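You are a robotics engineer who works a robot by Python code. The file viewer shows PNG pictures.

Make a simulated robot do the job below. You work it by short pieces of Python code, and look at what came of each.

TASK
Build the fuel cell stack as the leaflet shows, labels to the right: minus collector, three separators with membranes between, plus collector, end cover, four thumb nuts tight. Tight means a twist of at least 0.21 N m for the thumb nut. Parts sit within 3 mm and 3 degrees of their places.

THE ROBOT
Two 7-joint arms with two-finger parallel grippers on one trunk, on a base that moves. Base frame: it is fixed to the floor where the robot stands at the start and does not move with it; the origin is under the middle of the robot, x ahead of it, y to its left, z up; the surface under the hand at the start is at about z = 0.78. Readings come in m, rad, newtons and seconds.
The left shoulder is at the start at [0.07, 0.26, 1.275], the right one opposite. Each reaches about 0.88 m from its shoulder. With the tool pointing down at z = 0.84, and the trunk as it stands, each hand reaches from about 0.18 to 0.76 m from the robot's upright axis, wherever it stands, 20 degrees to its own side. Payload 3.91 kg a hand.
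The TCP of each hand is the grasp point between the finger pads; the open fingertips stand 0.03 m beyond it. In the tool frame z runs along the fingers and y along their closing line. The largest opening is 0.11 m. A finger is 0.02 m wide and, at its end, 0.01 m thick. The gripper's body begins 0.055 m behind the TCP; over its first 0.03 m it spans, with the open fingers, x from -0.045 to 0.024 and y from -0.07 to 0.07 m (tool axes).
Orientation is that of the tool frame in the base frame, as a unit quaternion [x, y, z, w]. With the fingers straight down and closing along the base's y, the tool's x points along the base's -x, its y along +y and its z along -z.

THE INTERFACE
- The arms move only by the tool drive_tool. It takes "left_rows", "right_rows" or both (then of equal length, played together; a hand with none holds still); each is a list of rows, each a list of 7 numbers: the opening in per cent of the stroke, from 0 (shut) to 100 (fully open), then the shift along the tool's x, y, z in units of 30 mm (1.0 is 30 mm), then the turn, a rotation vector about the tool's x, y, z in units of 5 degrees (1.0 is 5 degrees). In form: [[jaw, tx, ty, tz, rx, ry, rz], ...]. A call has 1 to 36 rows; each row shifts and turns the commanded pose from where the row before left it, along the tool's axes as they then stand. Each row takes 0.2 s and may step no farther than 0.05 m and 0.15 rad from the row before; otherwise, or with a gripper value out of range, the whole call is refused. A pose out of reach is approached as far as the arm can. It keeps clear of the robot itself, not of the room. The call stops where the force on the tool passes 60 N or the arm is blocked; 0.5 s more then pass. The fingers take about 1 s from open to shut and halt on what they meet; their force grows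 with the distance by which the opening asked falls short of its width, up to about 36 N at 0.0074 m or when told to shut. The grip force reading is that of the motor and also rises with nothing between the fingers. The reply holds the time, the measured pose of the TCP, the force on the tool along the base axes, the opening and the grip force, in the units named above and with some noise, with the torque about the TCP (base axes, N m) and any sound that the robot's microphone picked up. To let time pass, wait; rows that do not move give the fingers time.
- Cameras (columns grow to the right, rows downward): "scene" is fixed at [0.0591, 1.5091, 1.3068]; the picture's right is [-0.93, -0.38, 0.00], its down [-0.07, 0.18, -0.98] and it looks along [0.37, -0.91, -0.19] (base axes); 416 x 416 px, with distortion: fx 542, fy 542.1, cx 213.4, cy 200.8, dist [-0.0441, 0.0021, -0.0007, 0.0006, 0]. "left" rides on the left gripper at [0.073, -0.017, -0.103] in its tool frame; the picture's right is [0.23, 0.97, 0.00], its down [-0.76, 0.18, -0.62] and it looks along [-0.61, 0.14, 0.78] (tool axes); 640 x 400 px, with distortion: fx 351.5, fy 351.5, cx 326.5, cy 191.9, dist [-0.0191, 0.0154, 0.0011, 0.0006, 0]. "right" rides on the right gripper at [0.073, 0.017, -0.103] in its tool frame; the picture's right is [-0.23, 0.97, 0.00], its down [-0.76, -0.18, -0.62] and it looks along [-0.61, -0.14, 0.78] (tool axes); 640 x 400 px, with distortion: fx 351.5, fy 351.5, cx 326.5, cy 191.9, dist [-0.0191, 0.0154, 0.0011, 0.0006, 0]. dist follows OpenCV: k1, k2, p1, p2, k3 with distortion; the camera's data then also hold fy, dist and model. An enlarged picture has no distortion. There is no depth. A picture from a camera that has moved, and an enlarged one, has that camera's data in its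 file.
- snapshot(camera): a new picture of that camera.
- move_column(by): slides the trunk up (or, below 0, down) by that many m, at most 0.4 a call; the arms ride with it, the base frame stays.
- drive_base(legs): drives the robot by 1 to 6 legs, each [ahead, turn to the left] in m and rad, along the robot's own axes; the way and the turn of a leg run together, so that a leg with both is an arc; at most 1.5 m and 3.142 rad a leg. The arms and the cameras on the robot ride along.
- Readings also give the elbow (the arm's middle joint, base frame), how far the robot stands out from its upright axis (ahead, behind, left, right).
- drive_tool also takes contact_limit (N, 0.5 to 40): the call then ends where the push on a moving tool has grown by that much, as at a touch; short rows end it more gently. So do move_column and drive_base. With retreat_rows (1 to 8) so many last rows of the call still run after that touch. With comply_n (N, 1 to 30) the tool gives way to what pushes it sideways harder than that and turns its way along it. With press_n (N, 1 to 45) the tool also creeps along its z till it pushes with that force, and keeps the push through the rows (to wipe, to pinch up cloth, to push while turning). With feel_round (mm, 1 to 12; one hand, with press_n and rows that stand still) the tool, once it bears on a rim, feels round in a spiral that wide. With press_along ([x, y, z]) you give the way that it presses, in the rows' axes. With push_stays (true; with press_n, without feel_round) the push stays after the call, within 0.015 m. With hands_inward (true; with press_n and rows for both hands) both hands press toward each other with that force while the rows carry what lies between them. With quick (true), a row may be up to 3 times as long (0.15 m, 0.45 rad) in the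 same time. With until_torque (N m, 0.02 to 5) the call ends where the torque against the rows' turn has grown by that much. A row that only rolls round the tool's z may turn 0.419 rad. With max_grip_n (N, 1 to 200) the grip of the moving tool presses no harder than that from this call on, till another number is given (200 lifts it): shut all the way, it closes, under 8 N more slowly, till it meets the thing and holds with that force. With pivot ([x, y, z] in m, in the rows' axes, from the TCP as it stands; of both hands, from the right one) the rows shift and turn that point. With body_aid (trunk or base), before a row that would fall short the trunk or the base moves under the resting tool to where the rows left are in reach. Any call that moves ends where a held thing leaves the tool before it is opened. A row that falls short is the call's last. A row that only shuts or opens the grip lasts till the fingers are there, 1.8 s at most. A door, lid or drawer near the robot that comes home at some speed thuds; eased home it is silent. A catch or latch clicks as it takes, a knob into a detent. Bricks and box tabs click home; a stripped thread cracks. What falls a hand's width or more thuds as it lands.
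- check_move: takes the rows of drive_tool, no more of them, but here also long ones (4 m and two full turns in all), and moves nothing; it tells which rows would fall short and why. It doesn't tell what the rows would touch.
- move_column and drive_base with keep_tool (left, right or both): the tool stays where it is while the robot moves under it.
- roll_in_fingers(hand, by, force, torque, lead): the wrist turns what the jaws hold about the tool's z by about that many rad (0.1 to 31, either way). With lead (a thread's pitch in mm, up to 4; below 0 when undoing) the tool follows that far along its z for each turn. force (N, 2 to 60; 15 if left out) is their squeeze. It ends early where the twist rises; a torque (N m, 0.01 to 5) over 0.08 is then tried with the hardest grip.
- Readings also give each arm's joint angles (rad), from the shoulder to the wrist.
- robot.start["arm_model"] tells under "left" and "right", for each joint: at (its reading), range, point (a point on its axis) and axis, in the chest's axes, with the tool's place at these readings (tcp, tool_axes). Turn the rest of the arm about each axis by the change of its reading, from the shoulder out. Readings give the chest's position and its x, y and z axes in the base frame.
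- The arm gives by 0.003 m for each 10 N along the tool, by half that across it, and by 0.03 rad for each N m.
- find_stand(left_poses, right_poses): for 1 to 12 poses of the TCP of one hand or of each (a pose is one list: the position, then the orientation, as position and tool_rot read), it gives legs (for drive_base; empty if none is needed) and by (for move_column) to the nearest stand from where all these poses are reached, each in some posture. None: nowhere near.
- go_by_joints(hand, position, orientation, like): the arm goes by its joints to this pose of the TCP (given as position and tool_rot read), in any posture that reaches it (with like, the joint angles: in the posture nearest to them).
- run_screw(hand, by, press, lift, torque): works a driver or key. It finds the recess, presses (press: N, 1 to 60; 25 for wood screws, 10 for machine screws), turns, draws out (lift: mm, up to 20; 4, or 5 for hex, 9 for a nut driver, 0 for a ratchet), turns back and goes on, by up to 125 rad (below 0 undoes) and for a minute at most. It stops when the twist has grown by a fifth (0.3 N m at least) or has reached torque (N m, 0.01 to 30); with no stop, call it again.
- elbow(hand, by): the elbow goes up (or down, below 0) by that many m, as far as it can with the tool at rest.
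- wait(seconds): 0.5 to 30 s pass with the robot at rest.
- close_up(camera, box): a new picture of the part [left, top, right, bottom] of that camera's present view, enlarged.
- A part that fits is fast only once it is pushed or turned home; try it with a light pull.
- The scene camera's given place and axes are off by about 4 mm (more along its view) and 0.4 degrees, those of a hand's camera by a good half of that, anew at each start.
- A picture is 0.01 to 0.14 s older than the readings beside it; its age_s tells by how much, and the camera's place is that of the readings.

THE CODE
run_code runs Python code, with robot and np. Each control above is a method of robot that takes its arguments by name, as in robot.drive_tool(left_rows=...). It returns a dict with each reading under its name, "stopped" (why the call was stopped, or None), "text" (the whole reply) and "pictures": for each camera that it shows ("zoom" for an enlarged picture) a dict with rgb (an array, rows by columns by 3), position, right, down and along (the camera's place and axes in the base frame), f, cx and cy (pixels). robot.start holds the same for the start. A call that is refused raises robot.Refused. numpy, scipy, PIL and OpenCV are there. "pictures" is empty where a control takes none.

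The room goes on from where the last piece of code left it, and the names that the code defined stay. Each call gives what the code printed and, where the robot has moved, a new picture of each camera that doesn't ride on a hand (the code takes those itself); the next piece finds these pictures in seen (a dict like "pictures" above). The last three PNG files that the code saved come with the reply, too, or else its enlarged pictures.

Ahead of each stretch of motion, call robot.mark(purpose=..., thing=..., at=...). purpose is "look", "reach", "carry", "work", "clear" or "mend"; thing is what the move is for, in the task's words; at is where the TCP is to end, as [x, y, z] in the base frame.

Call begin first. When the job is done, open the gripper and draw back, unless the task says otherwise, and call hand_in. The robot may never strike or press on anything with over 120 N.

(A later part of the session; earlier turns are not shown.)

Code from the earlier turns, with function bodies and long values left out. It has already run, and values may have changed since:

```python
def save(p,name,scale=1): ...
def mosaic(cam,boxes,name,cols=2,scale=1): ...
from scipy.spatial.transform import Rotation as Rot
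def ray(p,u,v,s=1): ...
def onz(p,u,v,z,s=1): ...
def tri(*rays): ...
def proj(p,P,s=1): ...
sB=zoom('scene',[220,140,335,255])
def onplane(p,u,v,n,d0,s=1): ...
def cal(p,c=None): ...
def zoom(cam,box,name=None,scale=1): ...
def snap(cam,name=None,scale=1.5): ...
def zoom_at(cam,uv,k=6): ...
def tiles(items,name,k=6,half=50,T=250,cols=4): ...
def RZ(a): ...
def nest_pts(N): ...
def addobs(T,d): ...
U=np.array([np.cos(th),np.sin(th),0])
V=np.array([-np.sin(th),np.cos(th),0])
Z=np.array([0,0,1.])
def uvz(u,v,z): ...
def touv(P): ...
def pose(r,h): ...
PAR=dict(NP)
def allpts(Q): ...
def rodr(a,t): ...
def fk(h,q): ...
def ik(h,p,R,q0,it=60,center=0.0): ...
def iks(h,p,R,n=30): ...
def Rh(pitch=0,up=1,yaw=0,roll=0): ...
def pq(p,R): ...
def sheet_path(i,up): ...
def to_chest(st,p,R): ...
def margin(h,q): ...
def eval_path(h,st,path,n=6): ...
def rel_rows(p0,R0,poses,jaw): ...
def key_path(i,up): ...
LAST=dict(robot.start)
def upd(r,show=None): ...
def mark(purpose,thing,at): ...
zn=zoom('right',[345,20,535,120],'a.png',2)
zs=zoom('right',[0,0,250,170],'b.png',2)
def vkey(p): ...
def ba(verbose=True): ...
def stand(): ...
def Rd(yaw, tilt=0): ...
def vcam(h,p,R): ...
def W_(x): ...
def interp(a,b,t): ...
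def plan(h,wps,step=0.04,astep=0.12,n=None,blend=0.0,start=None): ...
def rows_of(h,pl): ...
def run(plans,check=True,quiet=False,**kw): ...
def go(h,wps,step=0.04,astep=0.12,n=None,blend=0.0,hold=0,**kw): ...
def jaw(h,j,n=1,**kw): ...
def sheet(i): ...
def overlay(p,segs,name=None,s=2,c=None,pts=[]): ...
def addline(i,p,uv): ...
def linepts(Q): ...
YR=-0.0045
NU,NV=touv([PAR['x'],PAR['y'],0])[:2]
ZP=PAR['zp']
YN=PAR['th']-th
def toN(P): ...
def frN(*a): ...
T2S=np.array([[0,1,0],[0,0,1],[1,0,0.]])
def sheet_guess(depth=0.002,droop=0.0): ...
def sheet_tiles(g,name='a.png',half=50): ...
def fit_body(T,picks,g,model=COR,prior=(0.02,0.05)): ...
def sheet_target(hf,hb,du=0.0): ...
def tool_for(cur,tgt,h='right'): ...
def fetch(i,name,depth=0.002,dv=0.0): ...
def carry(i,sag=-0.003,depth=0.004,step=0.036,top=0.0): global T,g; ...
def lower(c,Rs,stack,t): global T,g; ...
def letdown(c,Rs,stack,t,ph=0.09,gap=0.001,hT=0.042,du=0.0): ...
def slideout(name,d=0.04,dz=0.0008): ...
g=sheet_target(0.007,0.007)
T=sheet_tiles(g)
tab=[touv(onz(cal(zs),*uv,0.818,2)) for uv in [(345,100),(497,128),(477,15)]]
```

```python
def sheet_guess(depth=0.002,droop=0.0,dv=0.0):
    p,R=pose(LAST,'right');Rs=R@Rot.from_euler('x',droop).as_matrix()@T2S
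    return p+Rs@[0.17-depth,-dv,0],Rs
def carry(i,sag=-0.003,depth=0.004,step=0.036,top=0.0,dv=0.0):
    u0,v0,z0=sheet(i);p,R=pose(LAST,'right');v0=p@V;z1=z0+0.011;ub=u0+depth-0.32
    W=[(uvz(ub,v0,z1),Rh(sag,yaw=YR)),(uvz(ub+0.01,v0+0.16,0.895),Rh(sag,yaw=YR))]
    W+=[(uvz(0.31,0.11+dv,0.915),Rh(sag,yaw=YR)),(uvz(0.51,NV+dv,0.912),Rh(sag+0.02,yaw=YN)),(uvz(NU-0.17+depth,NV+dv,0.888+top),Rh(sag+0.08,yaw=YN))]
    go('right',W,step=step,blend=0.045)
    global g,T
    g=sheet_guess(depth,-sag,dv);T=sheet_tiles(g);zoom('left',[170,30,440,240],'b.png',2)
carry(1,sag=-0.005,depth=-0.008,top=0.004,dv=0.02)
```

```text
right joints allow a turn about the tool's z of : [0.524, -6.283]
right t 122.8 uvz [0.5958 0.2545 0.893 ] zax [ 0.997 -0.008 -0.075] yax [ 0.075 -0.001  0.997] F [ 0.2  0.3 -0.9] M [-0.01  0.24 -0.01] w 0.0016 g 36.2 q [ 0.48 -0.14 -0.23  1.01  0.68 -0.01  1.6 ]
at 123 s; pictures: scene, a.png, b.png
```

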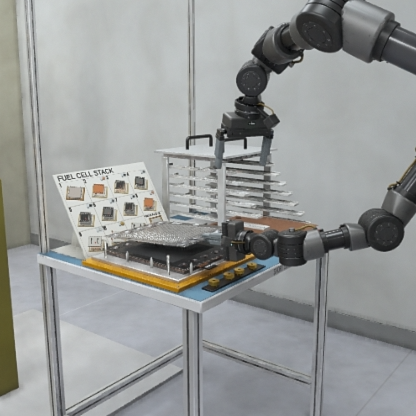

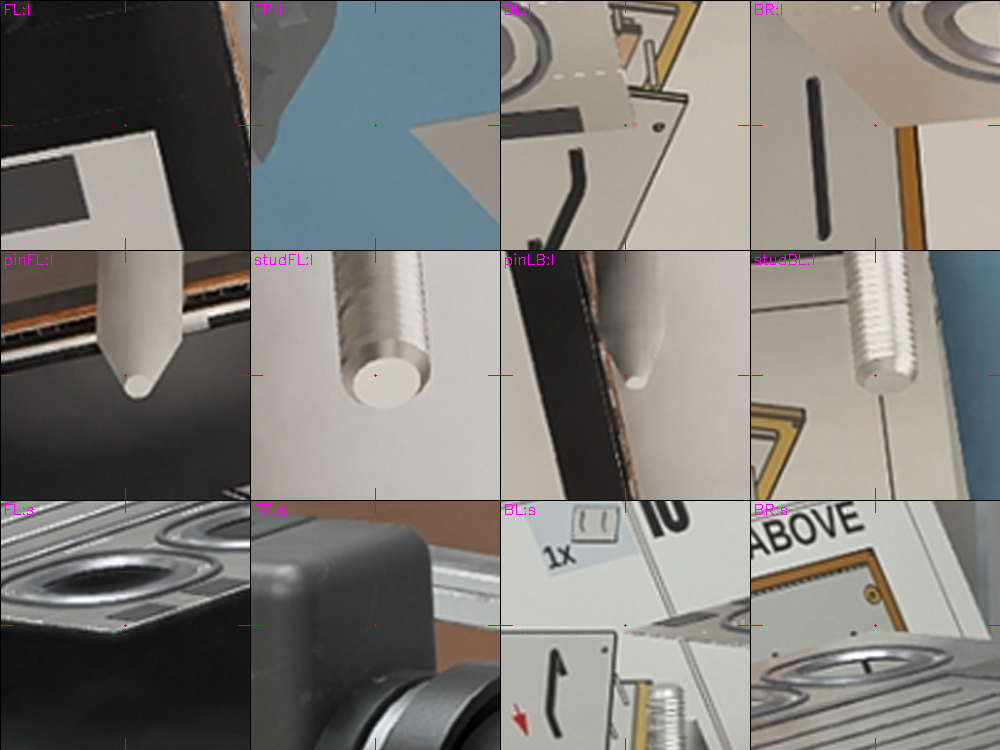

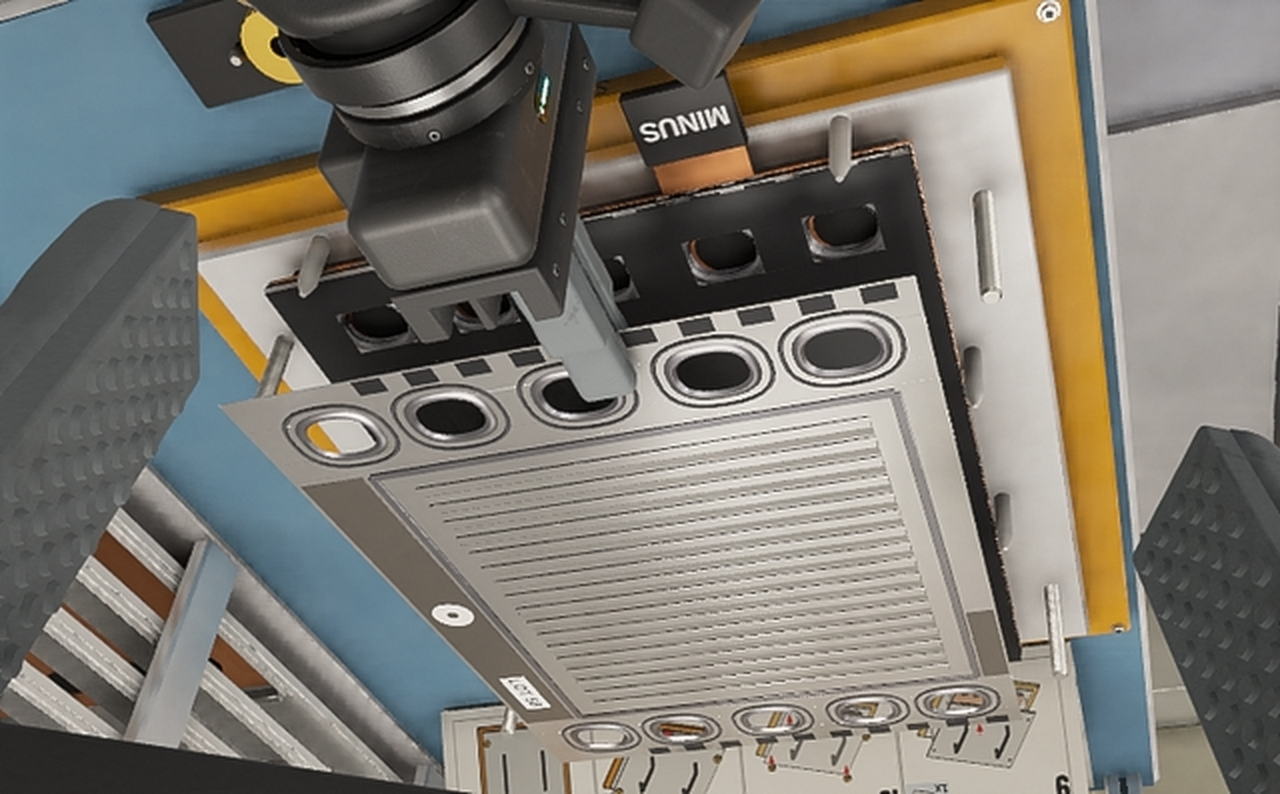

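```python
c,Rs=fit_body(T,{'FL:l':(155,130),'FR:l':(408,129),'BL:l':(638,127),'BR:l':(895,128),'pinFL:l':(137,386),'studFL:l':(386,383),'pinLB:l':(635,382),'studBL:l':(884,380),'FL:s':(115,631),'BL:s':(624,632),'BR:s':(874,629)},g)
lower(c,Rs,0.007,0.002)
```

```text
res BR:l [-0.5754 -0.127 ]
res BL:s [-0.6201 -0.1771]
centre mm [-1.1 -1.  59.3] roll,pitch,yaw [-0.0017  0.0807 -0.0075]
{'FL': [-169.6, 135.2, 72.7], 'FR': [-171.6, -134.8, 73.2], 'BL': [169.3, 132.7, 45.3], 'BR': [167.3, -137.3, 45.8]}
front mid in tool [-18.5188  -0.8005   8.5716] [ 0.006  -0.0033 -0.0017]
   right joints allow a turn about the tool's z of : [0.524, -6.283]
right t 124.3 uvz [0.5968 0.2535 0.8646] zax [ 0.995 -0.001 -0.102] yax [ 0.102 -0.002  0.995] F [-0.3  0.7 -1.4] M [ 0.04  0.27 -0.01] w 0.0016 g 35.9 q [ 0.48 -0.14 -0.2   0.92  0.65  0.03  1.64]
at 124 s; pictures: scene, a.png
```

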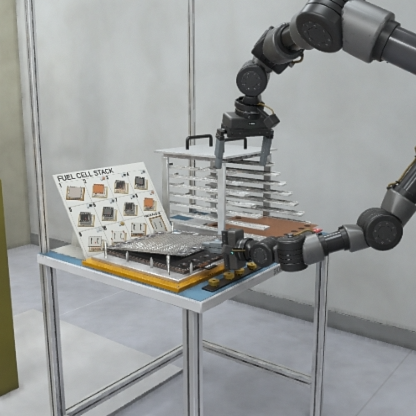

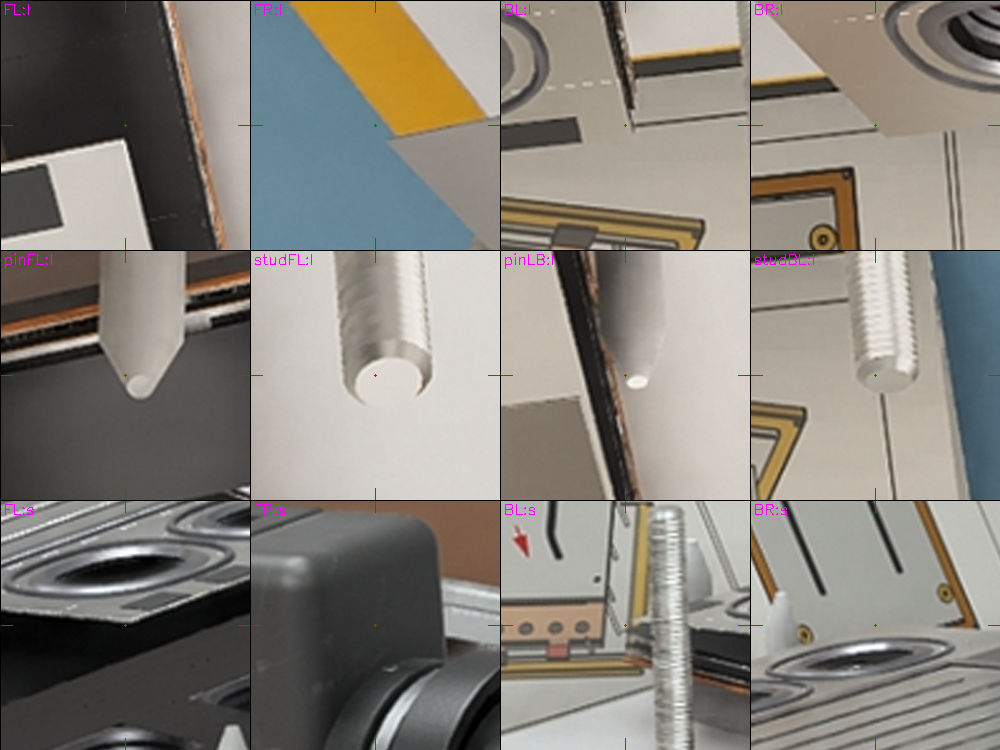

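```python
c,Rs=fit_body(T,{'FL:l':(124,139),'FR:l':(387,140),'BL:l':(633,138),'BR:l':(886,138),'pinFL:l':(139,387),'studFL:l':(388,383),'pinLB:l':(637,381),'studBL:l':(886,379),'FL:s':(129,620),'BR:s':(880,621)},g)
letdown(c,Rs,0.007,0.002,ph=0.035,gap=0.0,hT=0.0455,du=0.0)
g=sheet_target(0.019,0.008);T=sheet_tiles(g)
```

```text
centre mm [-1.3 -0.9 27.8] roll,pitch,yaw [0.0017 0.1072 0.0001]
{'FL': [-170.4, 134.1, 46.3], 'FR': [-170.4, -135.9, 45.8], 'BL': [167.7, 134.2, 9.9], 'BR': [167.7, -135.8, 9.4]}
edge height 0.017716627493480096 w 0.055566745013039806 move [ 1.3116  0.8849 -1.0871]
   left_mean force : [-0.09, 0.03, -0.13]
   right_mean force : [-0.37, 0.04, 1.57]
   right joints allow a turn about the tool's z of : [0.698, -6.283]
right t 126.6 uvz [0.5997 0.2549 0.8636] zax [ 1.    -0.002 -0.03 ] yax [0.03  0.002 1.   ] F [-0.3  0.5  2. ] M [ 0.02 -0.05 -0.03] w 0.0551 g 0.0 q [ 0.51 -0.15 -0.2   0.83  0.66  0.16  1.68]
at 127 s; pictures: scene, b.png, a.png
```

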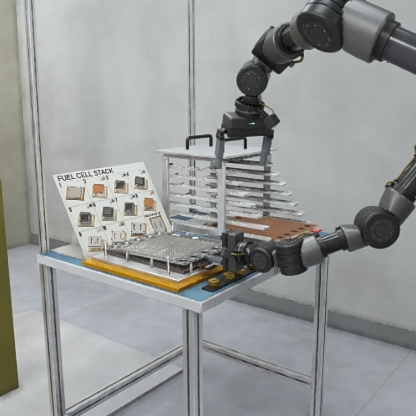

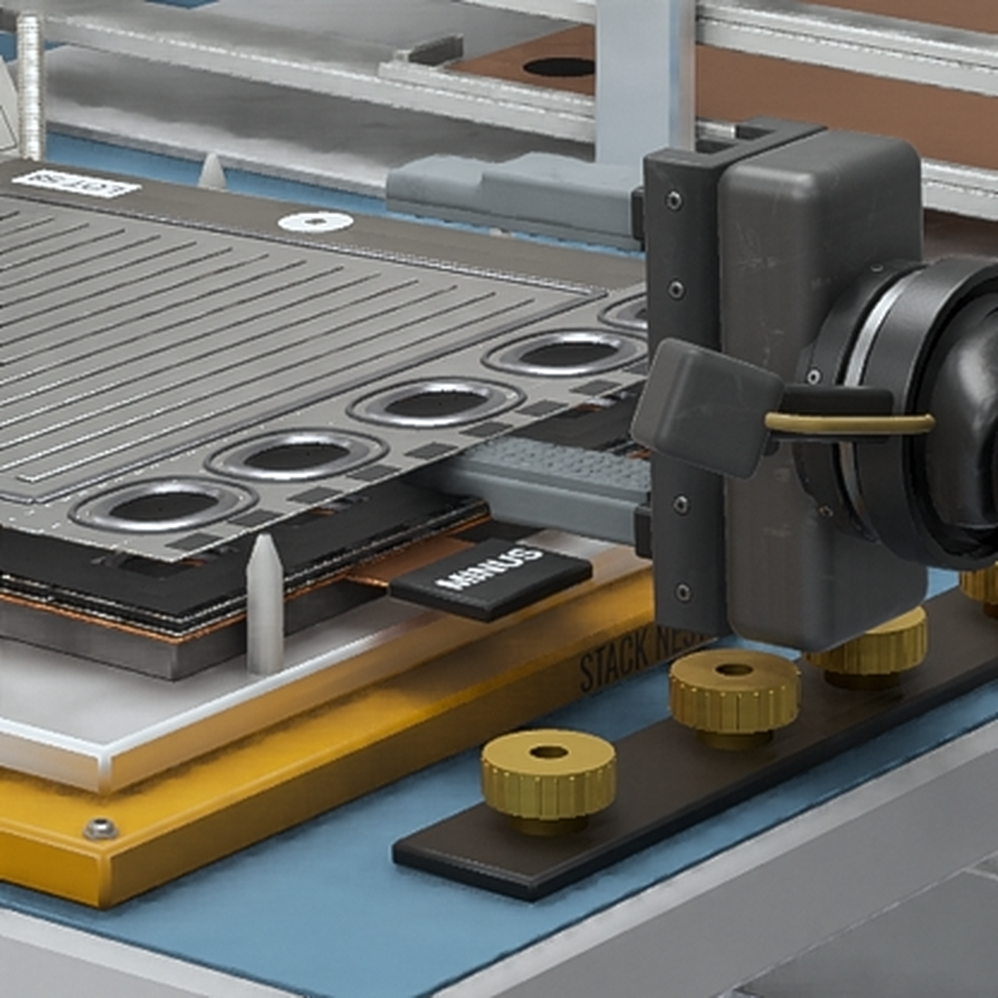

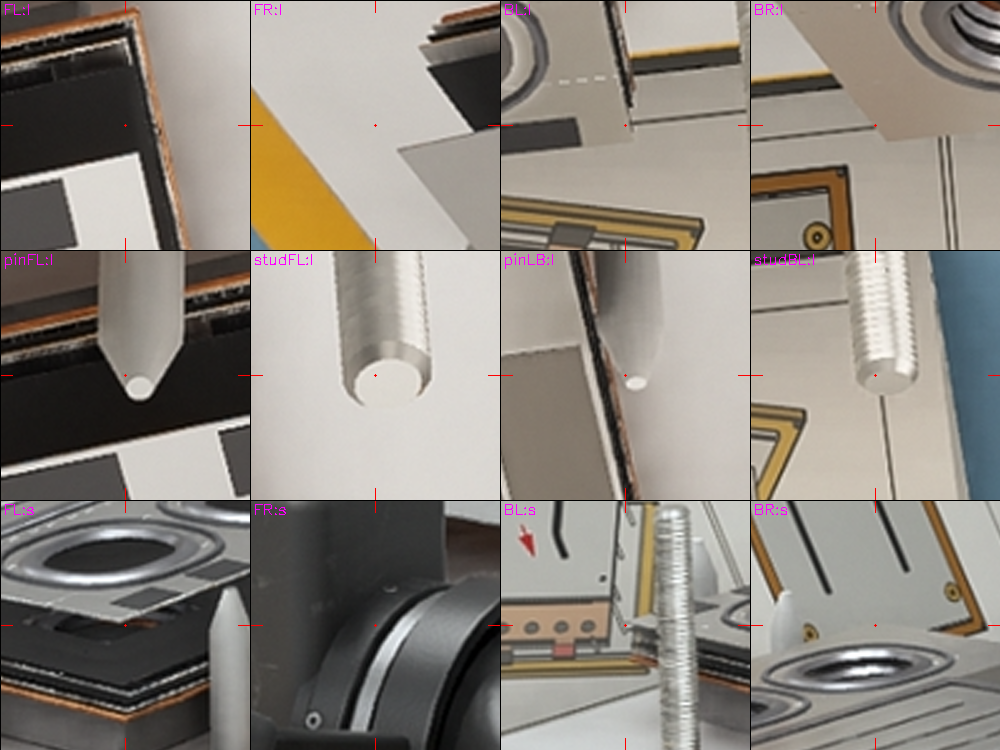

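```python
c,Rs=fit_body(T,{'FL:l':(139,152),'FR:l':(396,150),'BL:l':(633,141),'BR:l':(887,142),'pinFL:l':(139,388),'studFL:l':(388,384),'pinLB:l':(636,383),'studBL:l':(885,381),'FL:s':(121,621),'BR:s':(876,621)},g)
slideout('third separator',0.032,0.0002)
g=sheet_target(0.008,0.008);T=sheet_tiles(g)
```

```text
centre mm [ 0.8 -0.4 14.2] roll,pitch,yaw [-0.0009  0.0322 -0.0018]
{'FL': [-168.9, 134.9, 19.6], 'FR': [-169.4, -135.1, 19.8], 'BL': [170.9, 134.3, 8.6], 'BR': [170.5, -135.7, 8.8]}
   right joints allow a turn about the tool's z of : [0.175, -6.283]
right t 128.3 uvz [0.5689 0.2544 0.8637] zax [ 0.999  0.    -0.032] yax [0.032 0.002 0.999] F [ 0.5 -0.5  0.4] M [0.02 0.04 0.  ] w 0.0552 g 0.0 q [ 0.41 -0.15 -0.23  0.99  0.69  0.12  1.63]
at 128 s; pictures: scene, b.png, c.png, a.png
```

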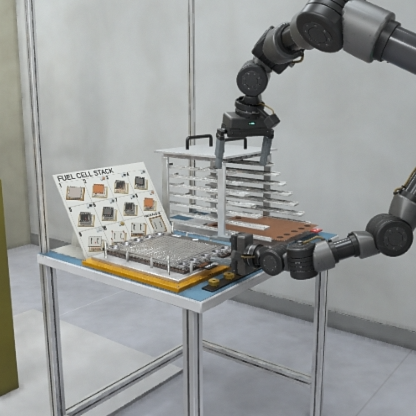

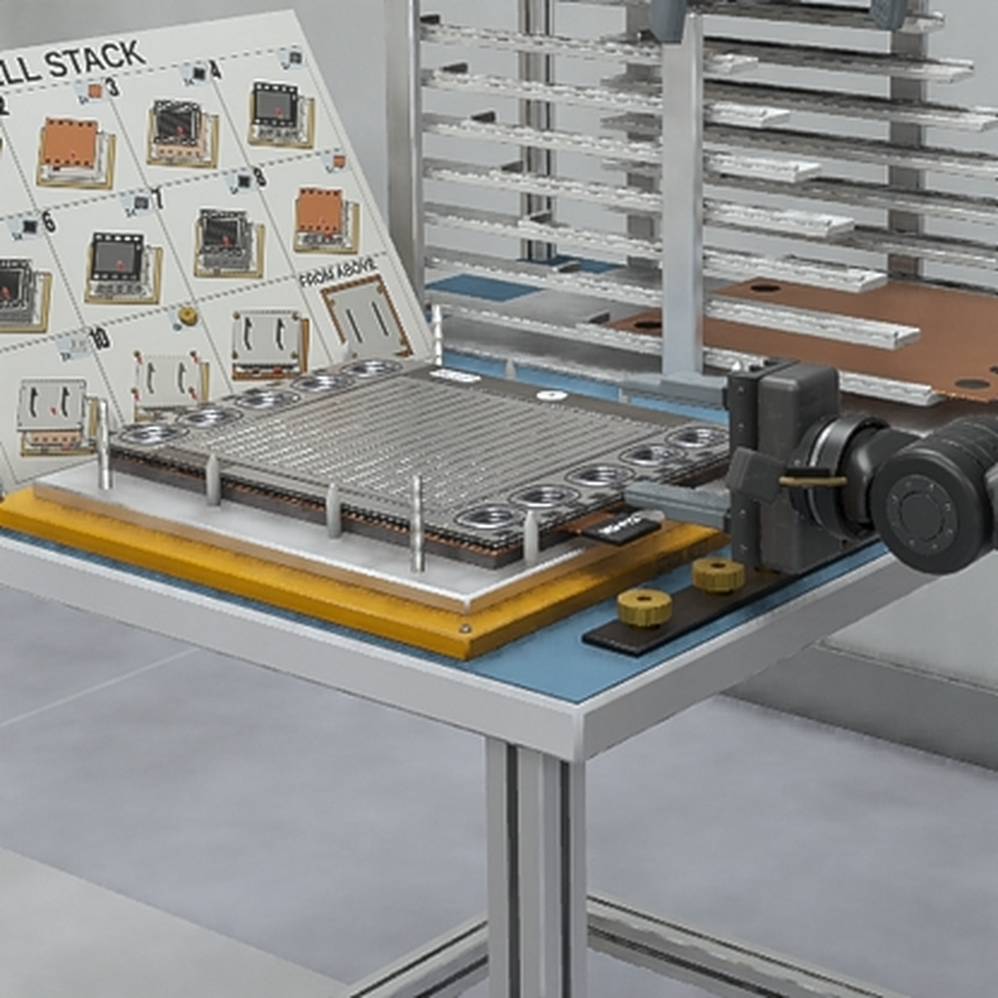

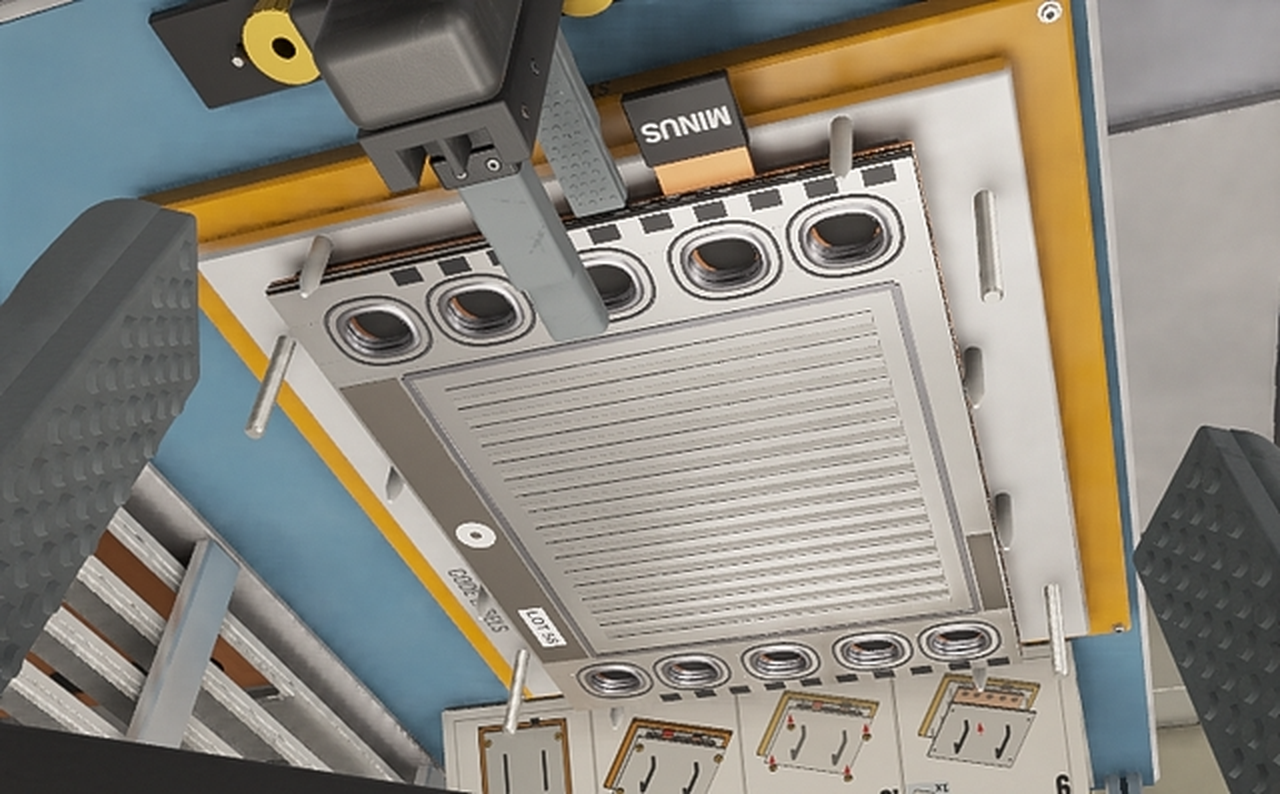

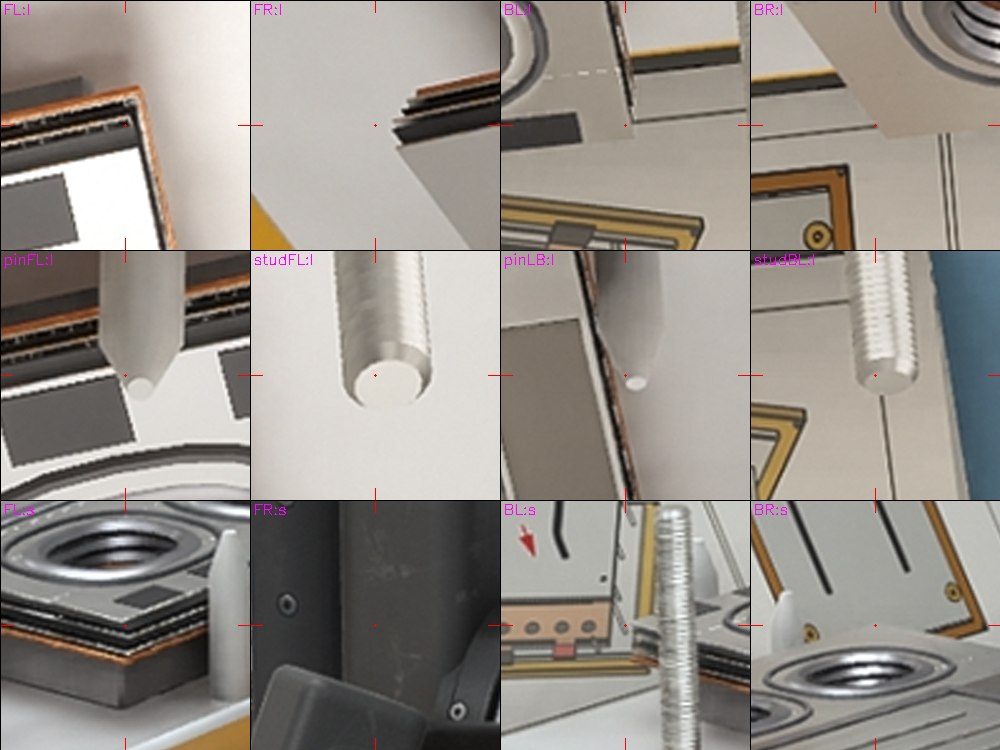

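```python
c,Rs=fit_body(T,{'FL:l':(138,145),'FR:l':(393,148),'BL:l':(633,137),'BR:l':(885,139),'pinFL:l':(140,388),'studFL:l':(389,385),'pinLB:l':(636,383),'studBL:l':(885,381),'FL:s':(123,621),'BR:s':(876,621)},g)
print([touv(onz(cal(zs),*uv,0.779,2)) for uv in [(884,1),(1279,78),(945,0),(1279,62)]])
print([touv(onz(cal(zn),*uv,0.779,2)) for uv in [(0,149),(1279,405),(0,125),(1279,385)]])
print([touv(onz(cal(sB),*uv,0.779,2.4)) for uv in [(997,835),(655,996)]])
print([touv(onz(cal(sB),*uv,0.783,2.4)) for uv in [(470,950)]], sheet(0))
```

```text
centre mm [ 0.4 -0.3  8.7] roll,pitch,yaw [-0.0023  0.0009 -0.0011]
{'FL': [-169.4, 134.9, 8.6], 'FR': [-169.7, -135.1, 9.2], 'BL': [170.6, 134.5, 8.3], 'BR': [170.3, -135.5, 8.9]}
[array([ 0.4911, -0.1582,  0.779 ]), array([ 0.491 , -0.0396,  0.779 ]), array([ 0.4875, -0.1401,  0.779 ]), array([ 0.4865, -0.0399,  0.779 ])]
[array([0.4923, 0.081 , 0.779 ]), array([0.4935, 0.39  , 0.779 ]), array([0.4875, 0.08  , 0.779 ]), array([0.4892, 0.3874, 0.779 ])]
[array([ 0.4909, -0.3691,  0.779 ]), array([ 0.4956, -0.0718,  0.779 ])]
[array([ 0.577 , -0.0709,  0.783 ])] (np.float64(0.5523603529933171), np.float64(-0.22178764232792342), np.float64(0.8155020983342992))
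at 128 s; pictures: none, as the robot has not moved
```

```python
u0,v0,z0=sheet(0);z0+=0.0006;Rg=Rh(yaw=YR)
mark('reach','plus collector',uvz(0.539,v0,z0))
go('right',[(uvz(0.51,0.21,0.895),Rh(0.03),35),(uvz(0.465,-0.02,0.83),Rg,18),(uvz(0.465,v0,z0),Rg,18),(uvz(0.538,v0,z0),Rg,18)],step=0.036,blend=0.04)
zoom('scene',[285,200,365,280],'a.png',2.0);snap('right','b.png');
```

```text
right joints allow a turn about the tool's z of : [2.618, -6.283]
right t 132.3 uvz [ 0.5389 -0.2192  0.8127] zax [ 1.    -0.002 -0.004] yax [0.004 0.001 1.   ] F [0.3 0.5 1. ] M [0.01 0.01 0.03] w 0.0189 g 0.2 q [-0.09  0.56  0.05  1.11  0.36  0.29  2.28]
at 132 s; pictures: scene, a.png, b.png
```

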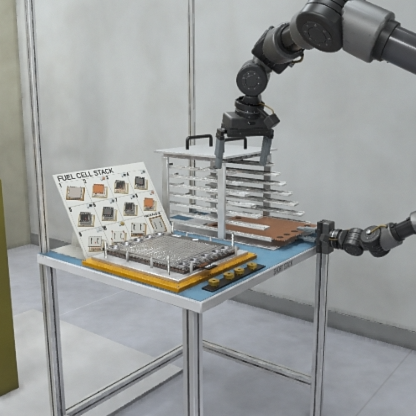

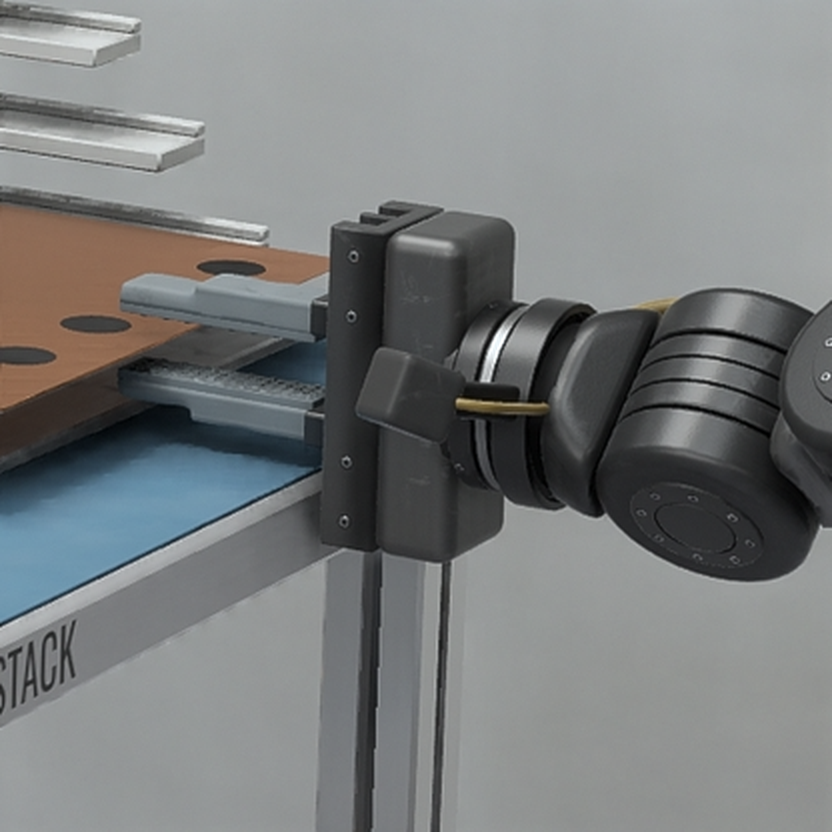

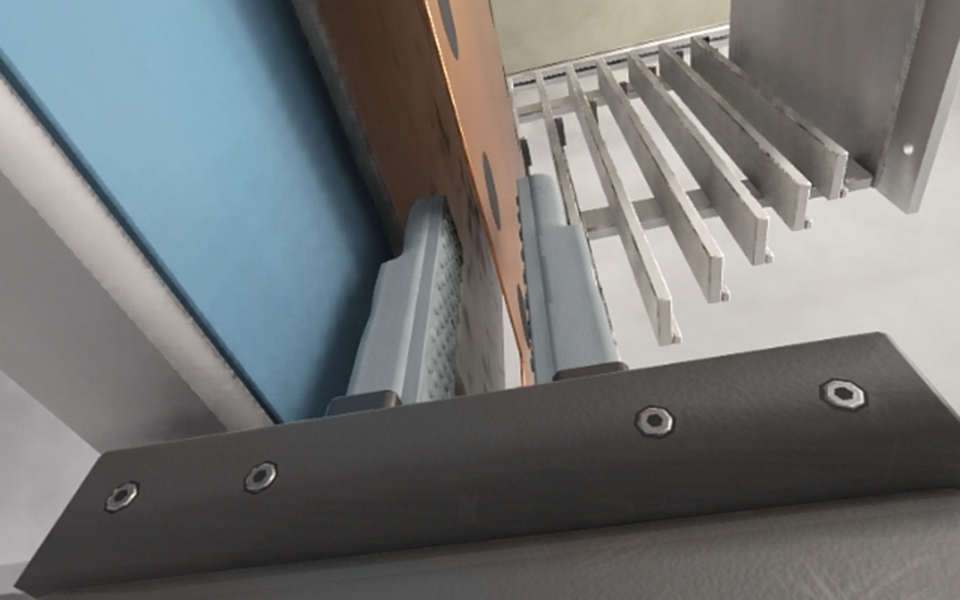

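```python
rr=snap('right');p,R=pose(LAST,'right')
e=[touv(onplane(cal(rr),*uv,U,u0,1.5)) for uv in [(428,10),(521,345)]];print(e)
dz=np.mean([x[2] for x in e])-p[2]+0.0003;print(dz)
go('right',[(p+Z*dz-V*0.002,R,10)],n=1);jaw('right',0)
p,R=pose(LAST,'right');mark('work','plus collector',p-U*0.027)
go('right',[(p-U*0.027,R,0)],step=0.014)
p,R=pose(LAST,'right');mark('reach','plus collector',p+U*0.0165)
run({'right':[(p,R,8),(p,R,13),(p+U*0.005,R,13),(p+U*0.012,R,13),(p+U*0.0165,R,13)]})
zq=zoom('scene',[285,200,365,280],'a.png',2.0);rr=zoom('right',[230,20,530,260],'b.png',2);
```

```text
[array([ 0.5524, -0.1606,  0.8152]), array([ 0.5524, -0.2572,  0.8158])]
0.003122992870737506
   right joints allow a turn about the tool's z of : [2.618, -6.283]
right t 133.0 uvz [ 0.5378 -0.2211  0.8171] zax [ 1.    -0.002 -0.004] yax [0.004 0.001 1.   ] F [-0.1 -0.9 -0.1] M [ 0.01 -0.04  0.  ] w 0.0108 g 0.1 q [-0.1   0.57  0.05  1.12  0.35  0.28  2.28]
   left_mean force : [0.03, -0.21, -0.23]
   right_mean force : [-0.45, 0.0, -0.38]
   right joints allow a turn about the tool's z of : [2.618, -6.283]
right t 134.3 uvz [ 0.538  -0.2214  0.8174] zax [ 1.    -0.001 -0.009] yax [0.009 0.    1.   ] F [ 0.1  1.4 -3.7] M [ 0.01  0.09 -0.01] w 0.0007 g 36.1 q [-0.1   0.57  0.05  1.13  0.35  0.28  2.29]
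   right joints allow a turn about the tool's z of : [2.443, -6.109]
right t 135.5 uvz [ 0.5099 -0.2228  0.8185] zax [ 1.    -0.001 -0.009] yax [0.009 0.    1.   ] F [-0.8  0.1 -3.4] M [-0.    0.17  0.03] w 0.0007 g 36.1 q [-0.2   0.56  0.08  1.23  0.37  0.26  2.28]
   right joints allow a turn about the tool's z of : [2.443, -6.283]
right t 138.1 uvz [ 0.5255 -0.224   0.8194] zax [ 1.    -0.003  0.   ] yax [-0.    -0.005  1.   ] F [ 0.1 -0.6  0. ] M [-0.01 -0.03 -0.02] w 0.0146 g 0.0 q [-0.14  0.56  0.08  1.17  0.36  0.28  2.28]
at 138 s; pictures: scene, a.png, b.png
```

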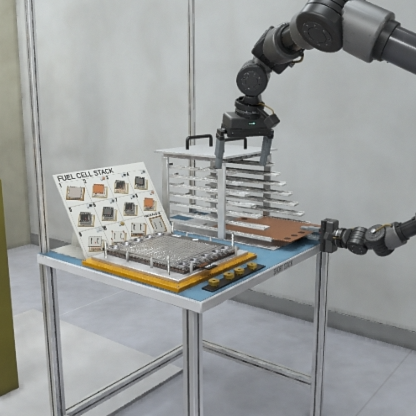

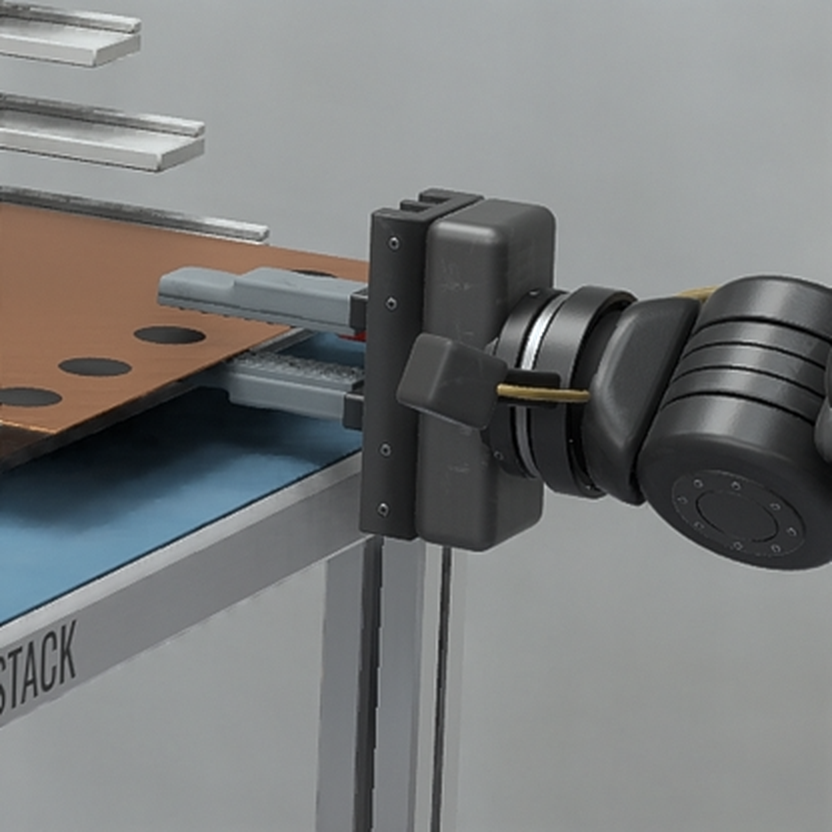

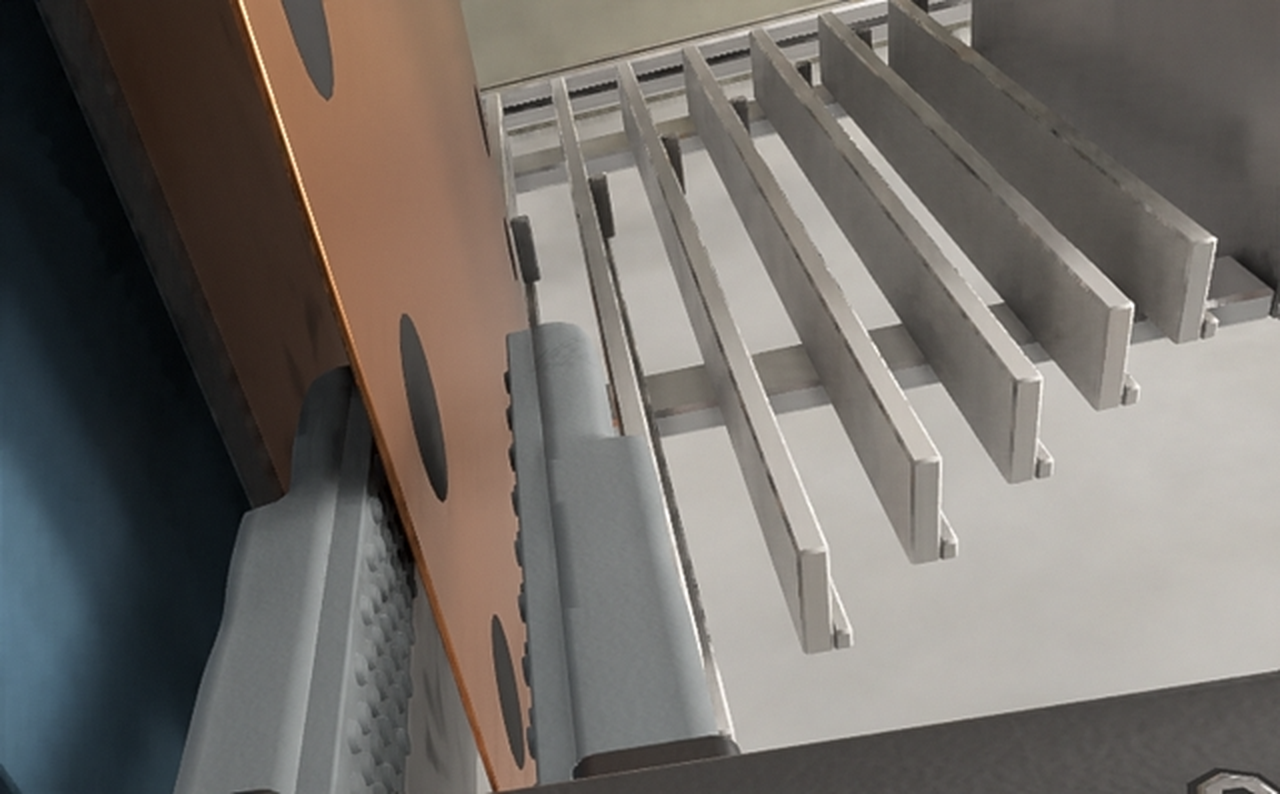

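```python
e=[touv(onz(cal(zq),*uv,0.8153,2)) for uv in [(55,434),(290,329)]];print(e)
ue=np.mean([x[0] for x in e]);print(ue)
assert 0.521<ue<0.529
go('right',[(uvz(ue+0.0045,v0-0.0005,z0),Rg,9)],n=1);jaw('right',0)
mark('carry','plus collector',uvz(NU-0.166,NV,ZP+0.045))
go('right',[(uvz(ue-0.022,v0,z0+0.009),Rh(-0.033,yaw=YR),0)],n=5,hold=5)
zoom('right',[230,20,530,260],'a.png',1.5);zoom('scene',[190,160,350,270],'b.png',2.4);
```

```text
[array([ 0.5241, -0.0861,  0.8153]), array([ 0.5245, -0.2537,  0.8153])]
0.5243058333530624
   right joints allow a turn about the tool's z of : [2.618, -6.283]
right t 138.9 uvz [ 0.5295 -0.2217  0.8138] zax [ 1.    -0.003  0.003] yax [-0.003  0.001  1.   ] F [-0.4  0.2 -0.4] M [ 0.02 -0.01 -0.02] w 0.0099 g 0.1 q [-0.12  0.56  0.07  1.13  0.36  0.3   2.27]
   left_mean force : [0.0, 0.05, -0.18]
   right_mean force : [0.02, 0.29, 0.07]
   right joints allow a turn about the tool's z of : [2.618, -6.283]
right t 139.7 uvz [ 0.5296 -0.222   0.8139] zax [ 1.    -0.004  0.   ] yax [-0.     0.002  1.   ] F [-0.2 -0.1  0.7] M [ 0.07 -0.    0.08] w 0.0008 g 36.1 q [-0.12  0.56  0.07  1.13  0.35  0.29  2.27]
   left_mean force : [0.1, 0.02, -0.12]
   right_mean force : [-0.11, 0.19, -8.19]
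   right joints allow a turn about the tool's z of : [2.269, -6.109]
right t 142.7 uvz [ 0.5016 -0.2203  0.827 ] zax [ 1.    -0.006  0.025] yax [-0.025  0.005  1.   ] F [-0.1  1.  -8.4] M [ 0.07  1.24 -0.03] w 0.0011 g 36.0 q [-0.22  0.56  0.07  1.26  0.43  0.26  2.29]
at 143 s; pictures: scene, a.png, b.png
```

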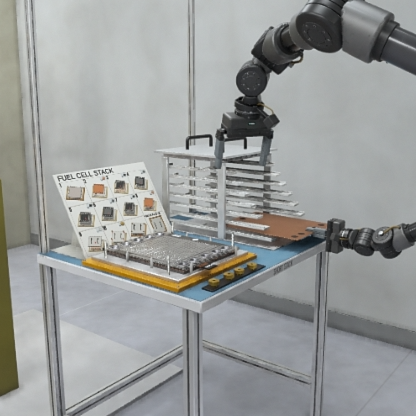

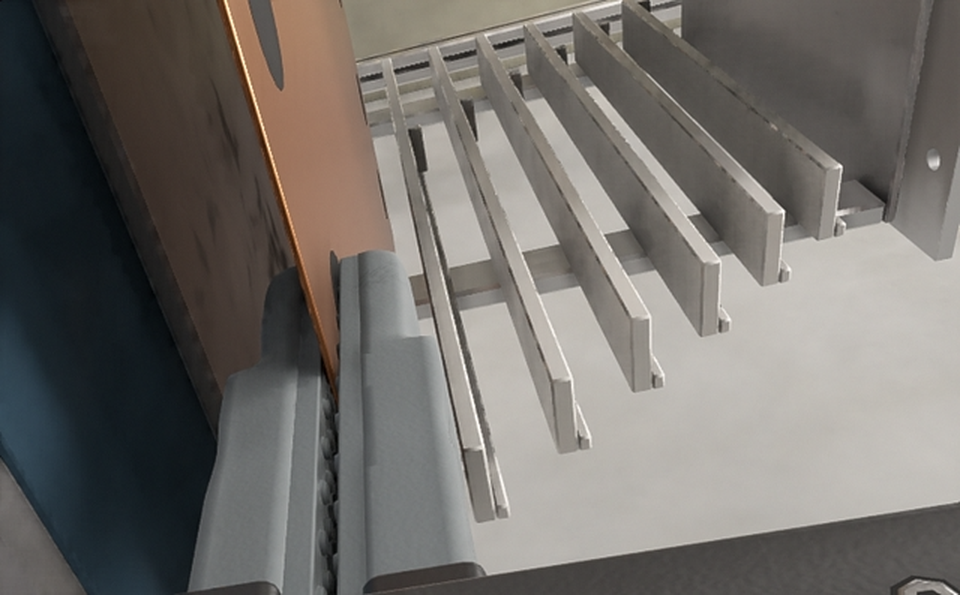

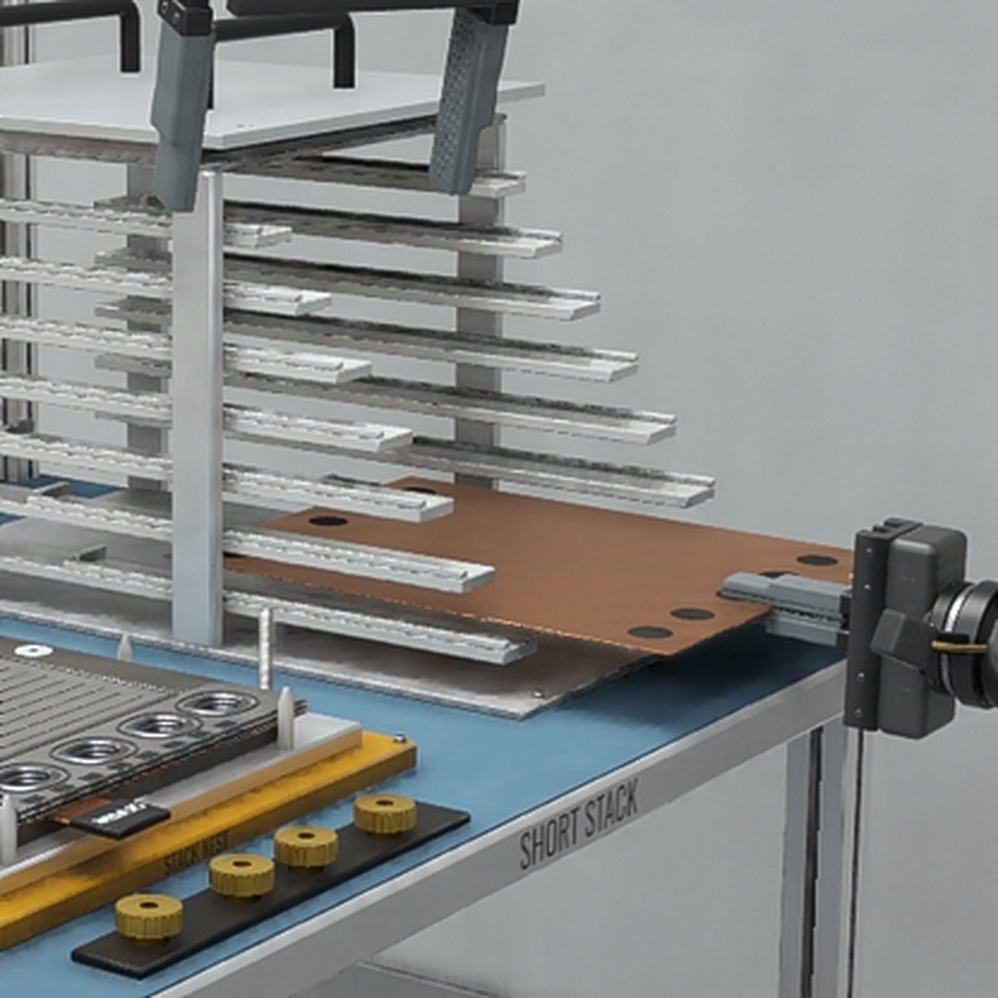

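```python
carry(0,sag=-0.024,depth=0.005,top=0.007,step=0.028)
```

```text
right joints allow a turn about the tool's z of : [0.524, -6.283]
right t 150.8 uvz [0.6107 0.2346 0.8955] zax [ 0.999 -0.001 -0.046] yax [ 0.046 -0.003  0.999] F [-0.8  0.2 -8.1] M [ 0.07  1.29 -0.02] w 0.0011 g 35.8 q [ 0.47 -0.12 -0.16  1.04  0.6   0.02  1.58]
at 151 s; pictures: scene, a.png, b.png
```

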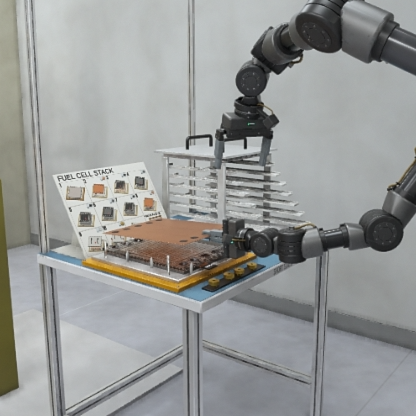

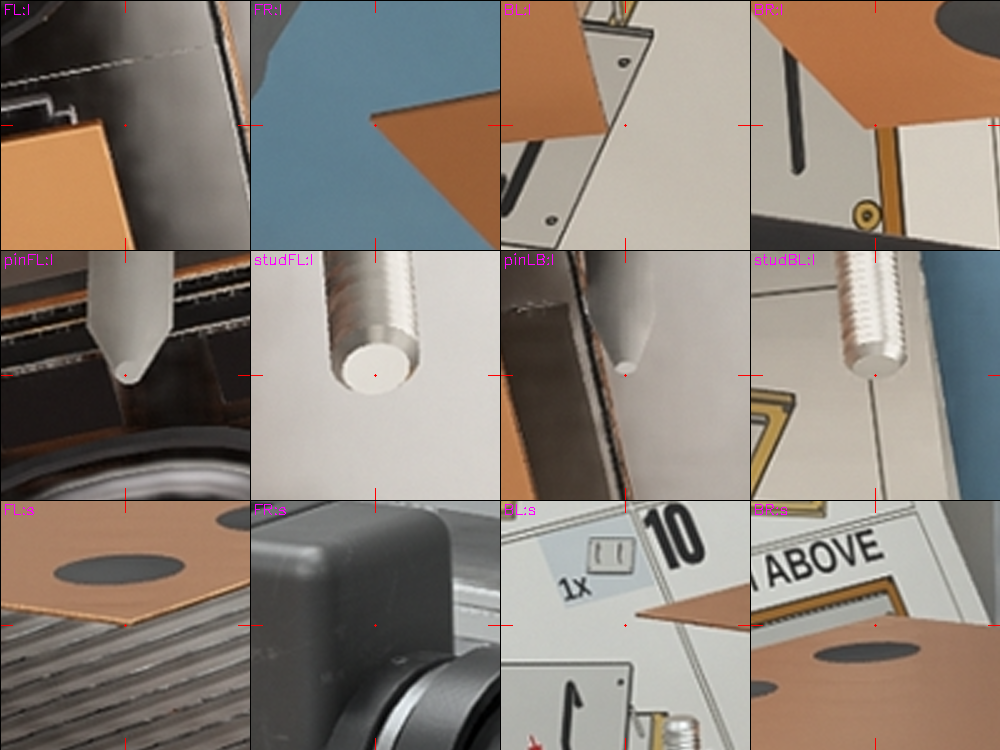

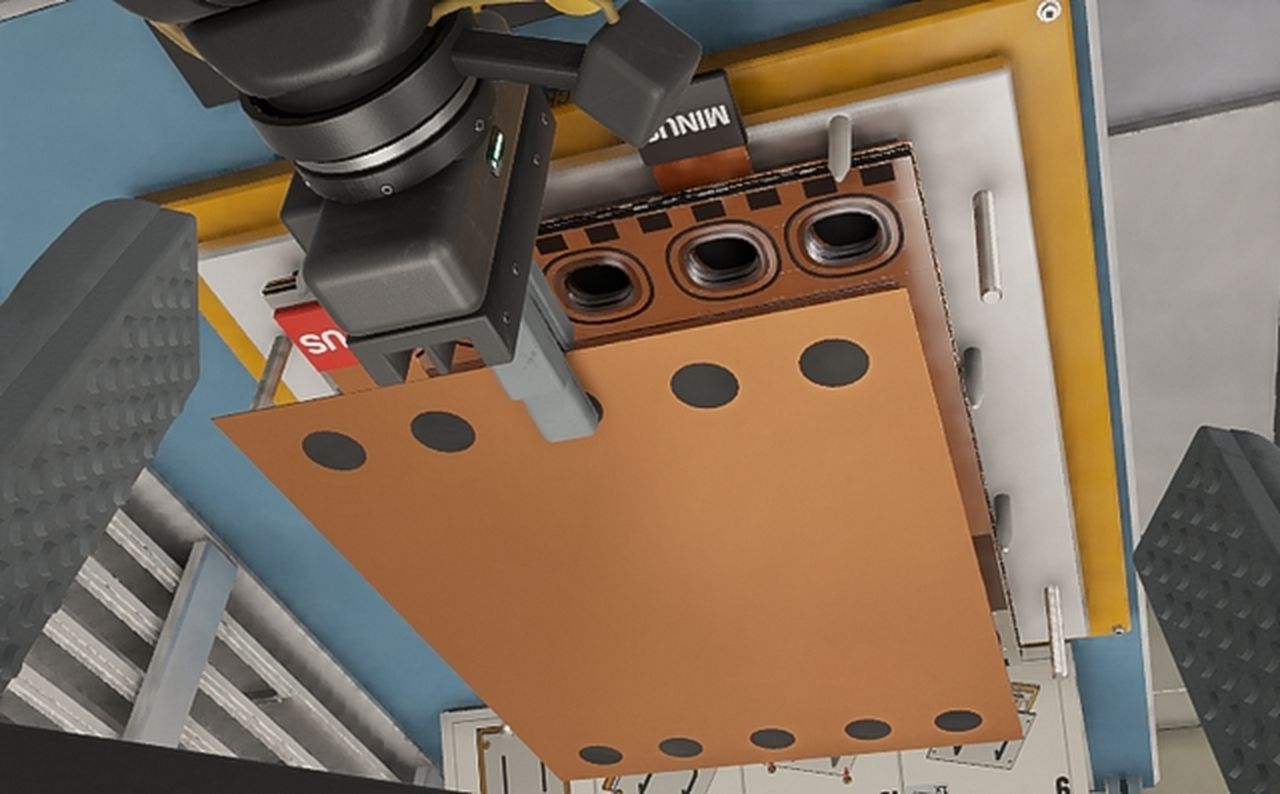

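```python
c,Rs=fit_body(T,{'FL:l':(102,121),'FR:l':(369,119),'BL:l':(609,132),'BR:l':(867,129),'pinFL:l':(127,372),'studFL:l':(375,369),'pinLB:l':(625,368),'studBL:l':(875,367),'FL:s':(132,622),'BL:s':(634,613),'BR:s':(885,615)},g)
lower(c,Rs,0.0095,0.001)
```

```text
centre mm [ 0.1 -2.6 66.5] roll,pitch,yaw [0.0038 0.0637 0.0012]
{'FL': [-169.7, 132.2, 77.8], 'FR': [-169.4, -137.8, 76.8], 'BL': [169.7, 132.6, 56.1], 'BR': [169.9, -137.4, 55.1]}
front mid in tool [-1.7605  0.1345 -5.5446] [ 0.0179 -0.0019  0.0007]
   right joints allow a turn about the tool's z of : [0.524, -6.283]
right t 152.4 uvz [0.6088 0.2367 0.8648] zax [ 0.996 -0.009 -0.09 ] yax [ 0.09  -0.     0.996] F [ 0.5  0.  -8.5] M [0.08 1.26 0.02] w 0.0011 g 35.7 q [ 0.48 -0.13 -0.13  0.93  0.6   0.06  1.6 ]
at 152 s; pictures: scene, a.png
```

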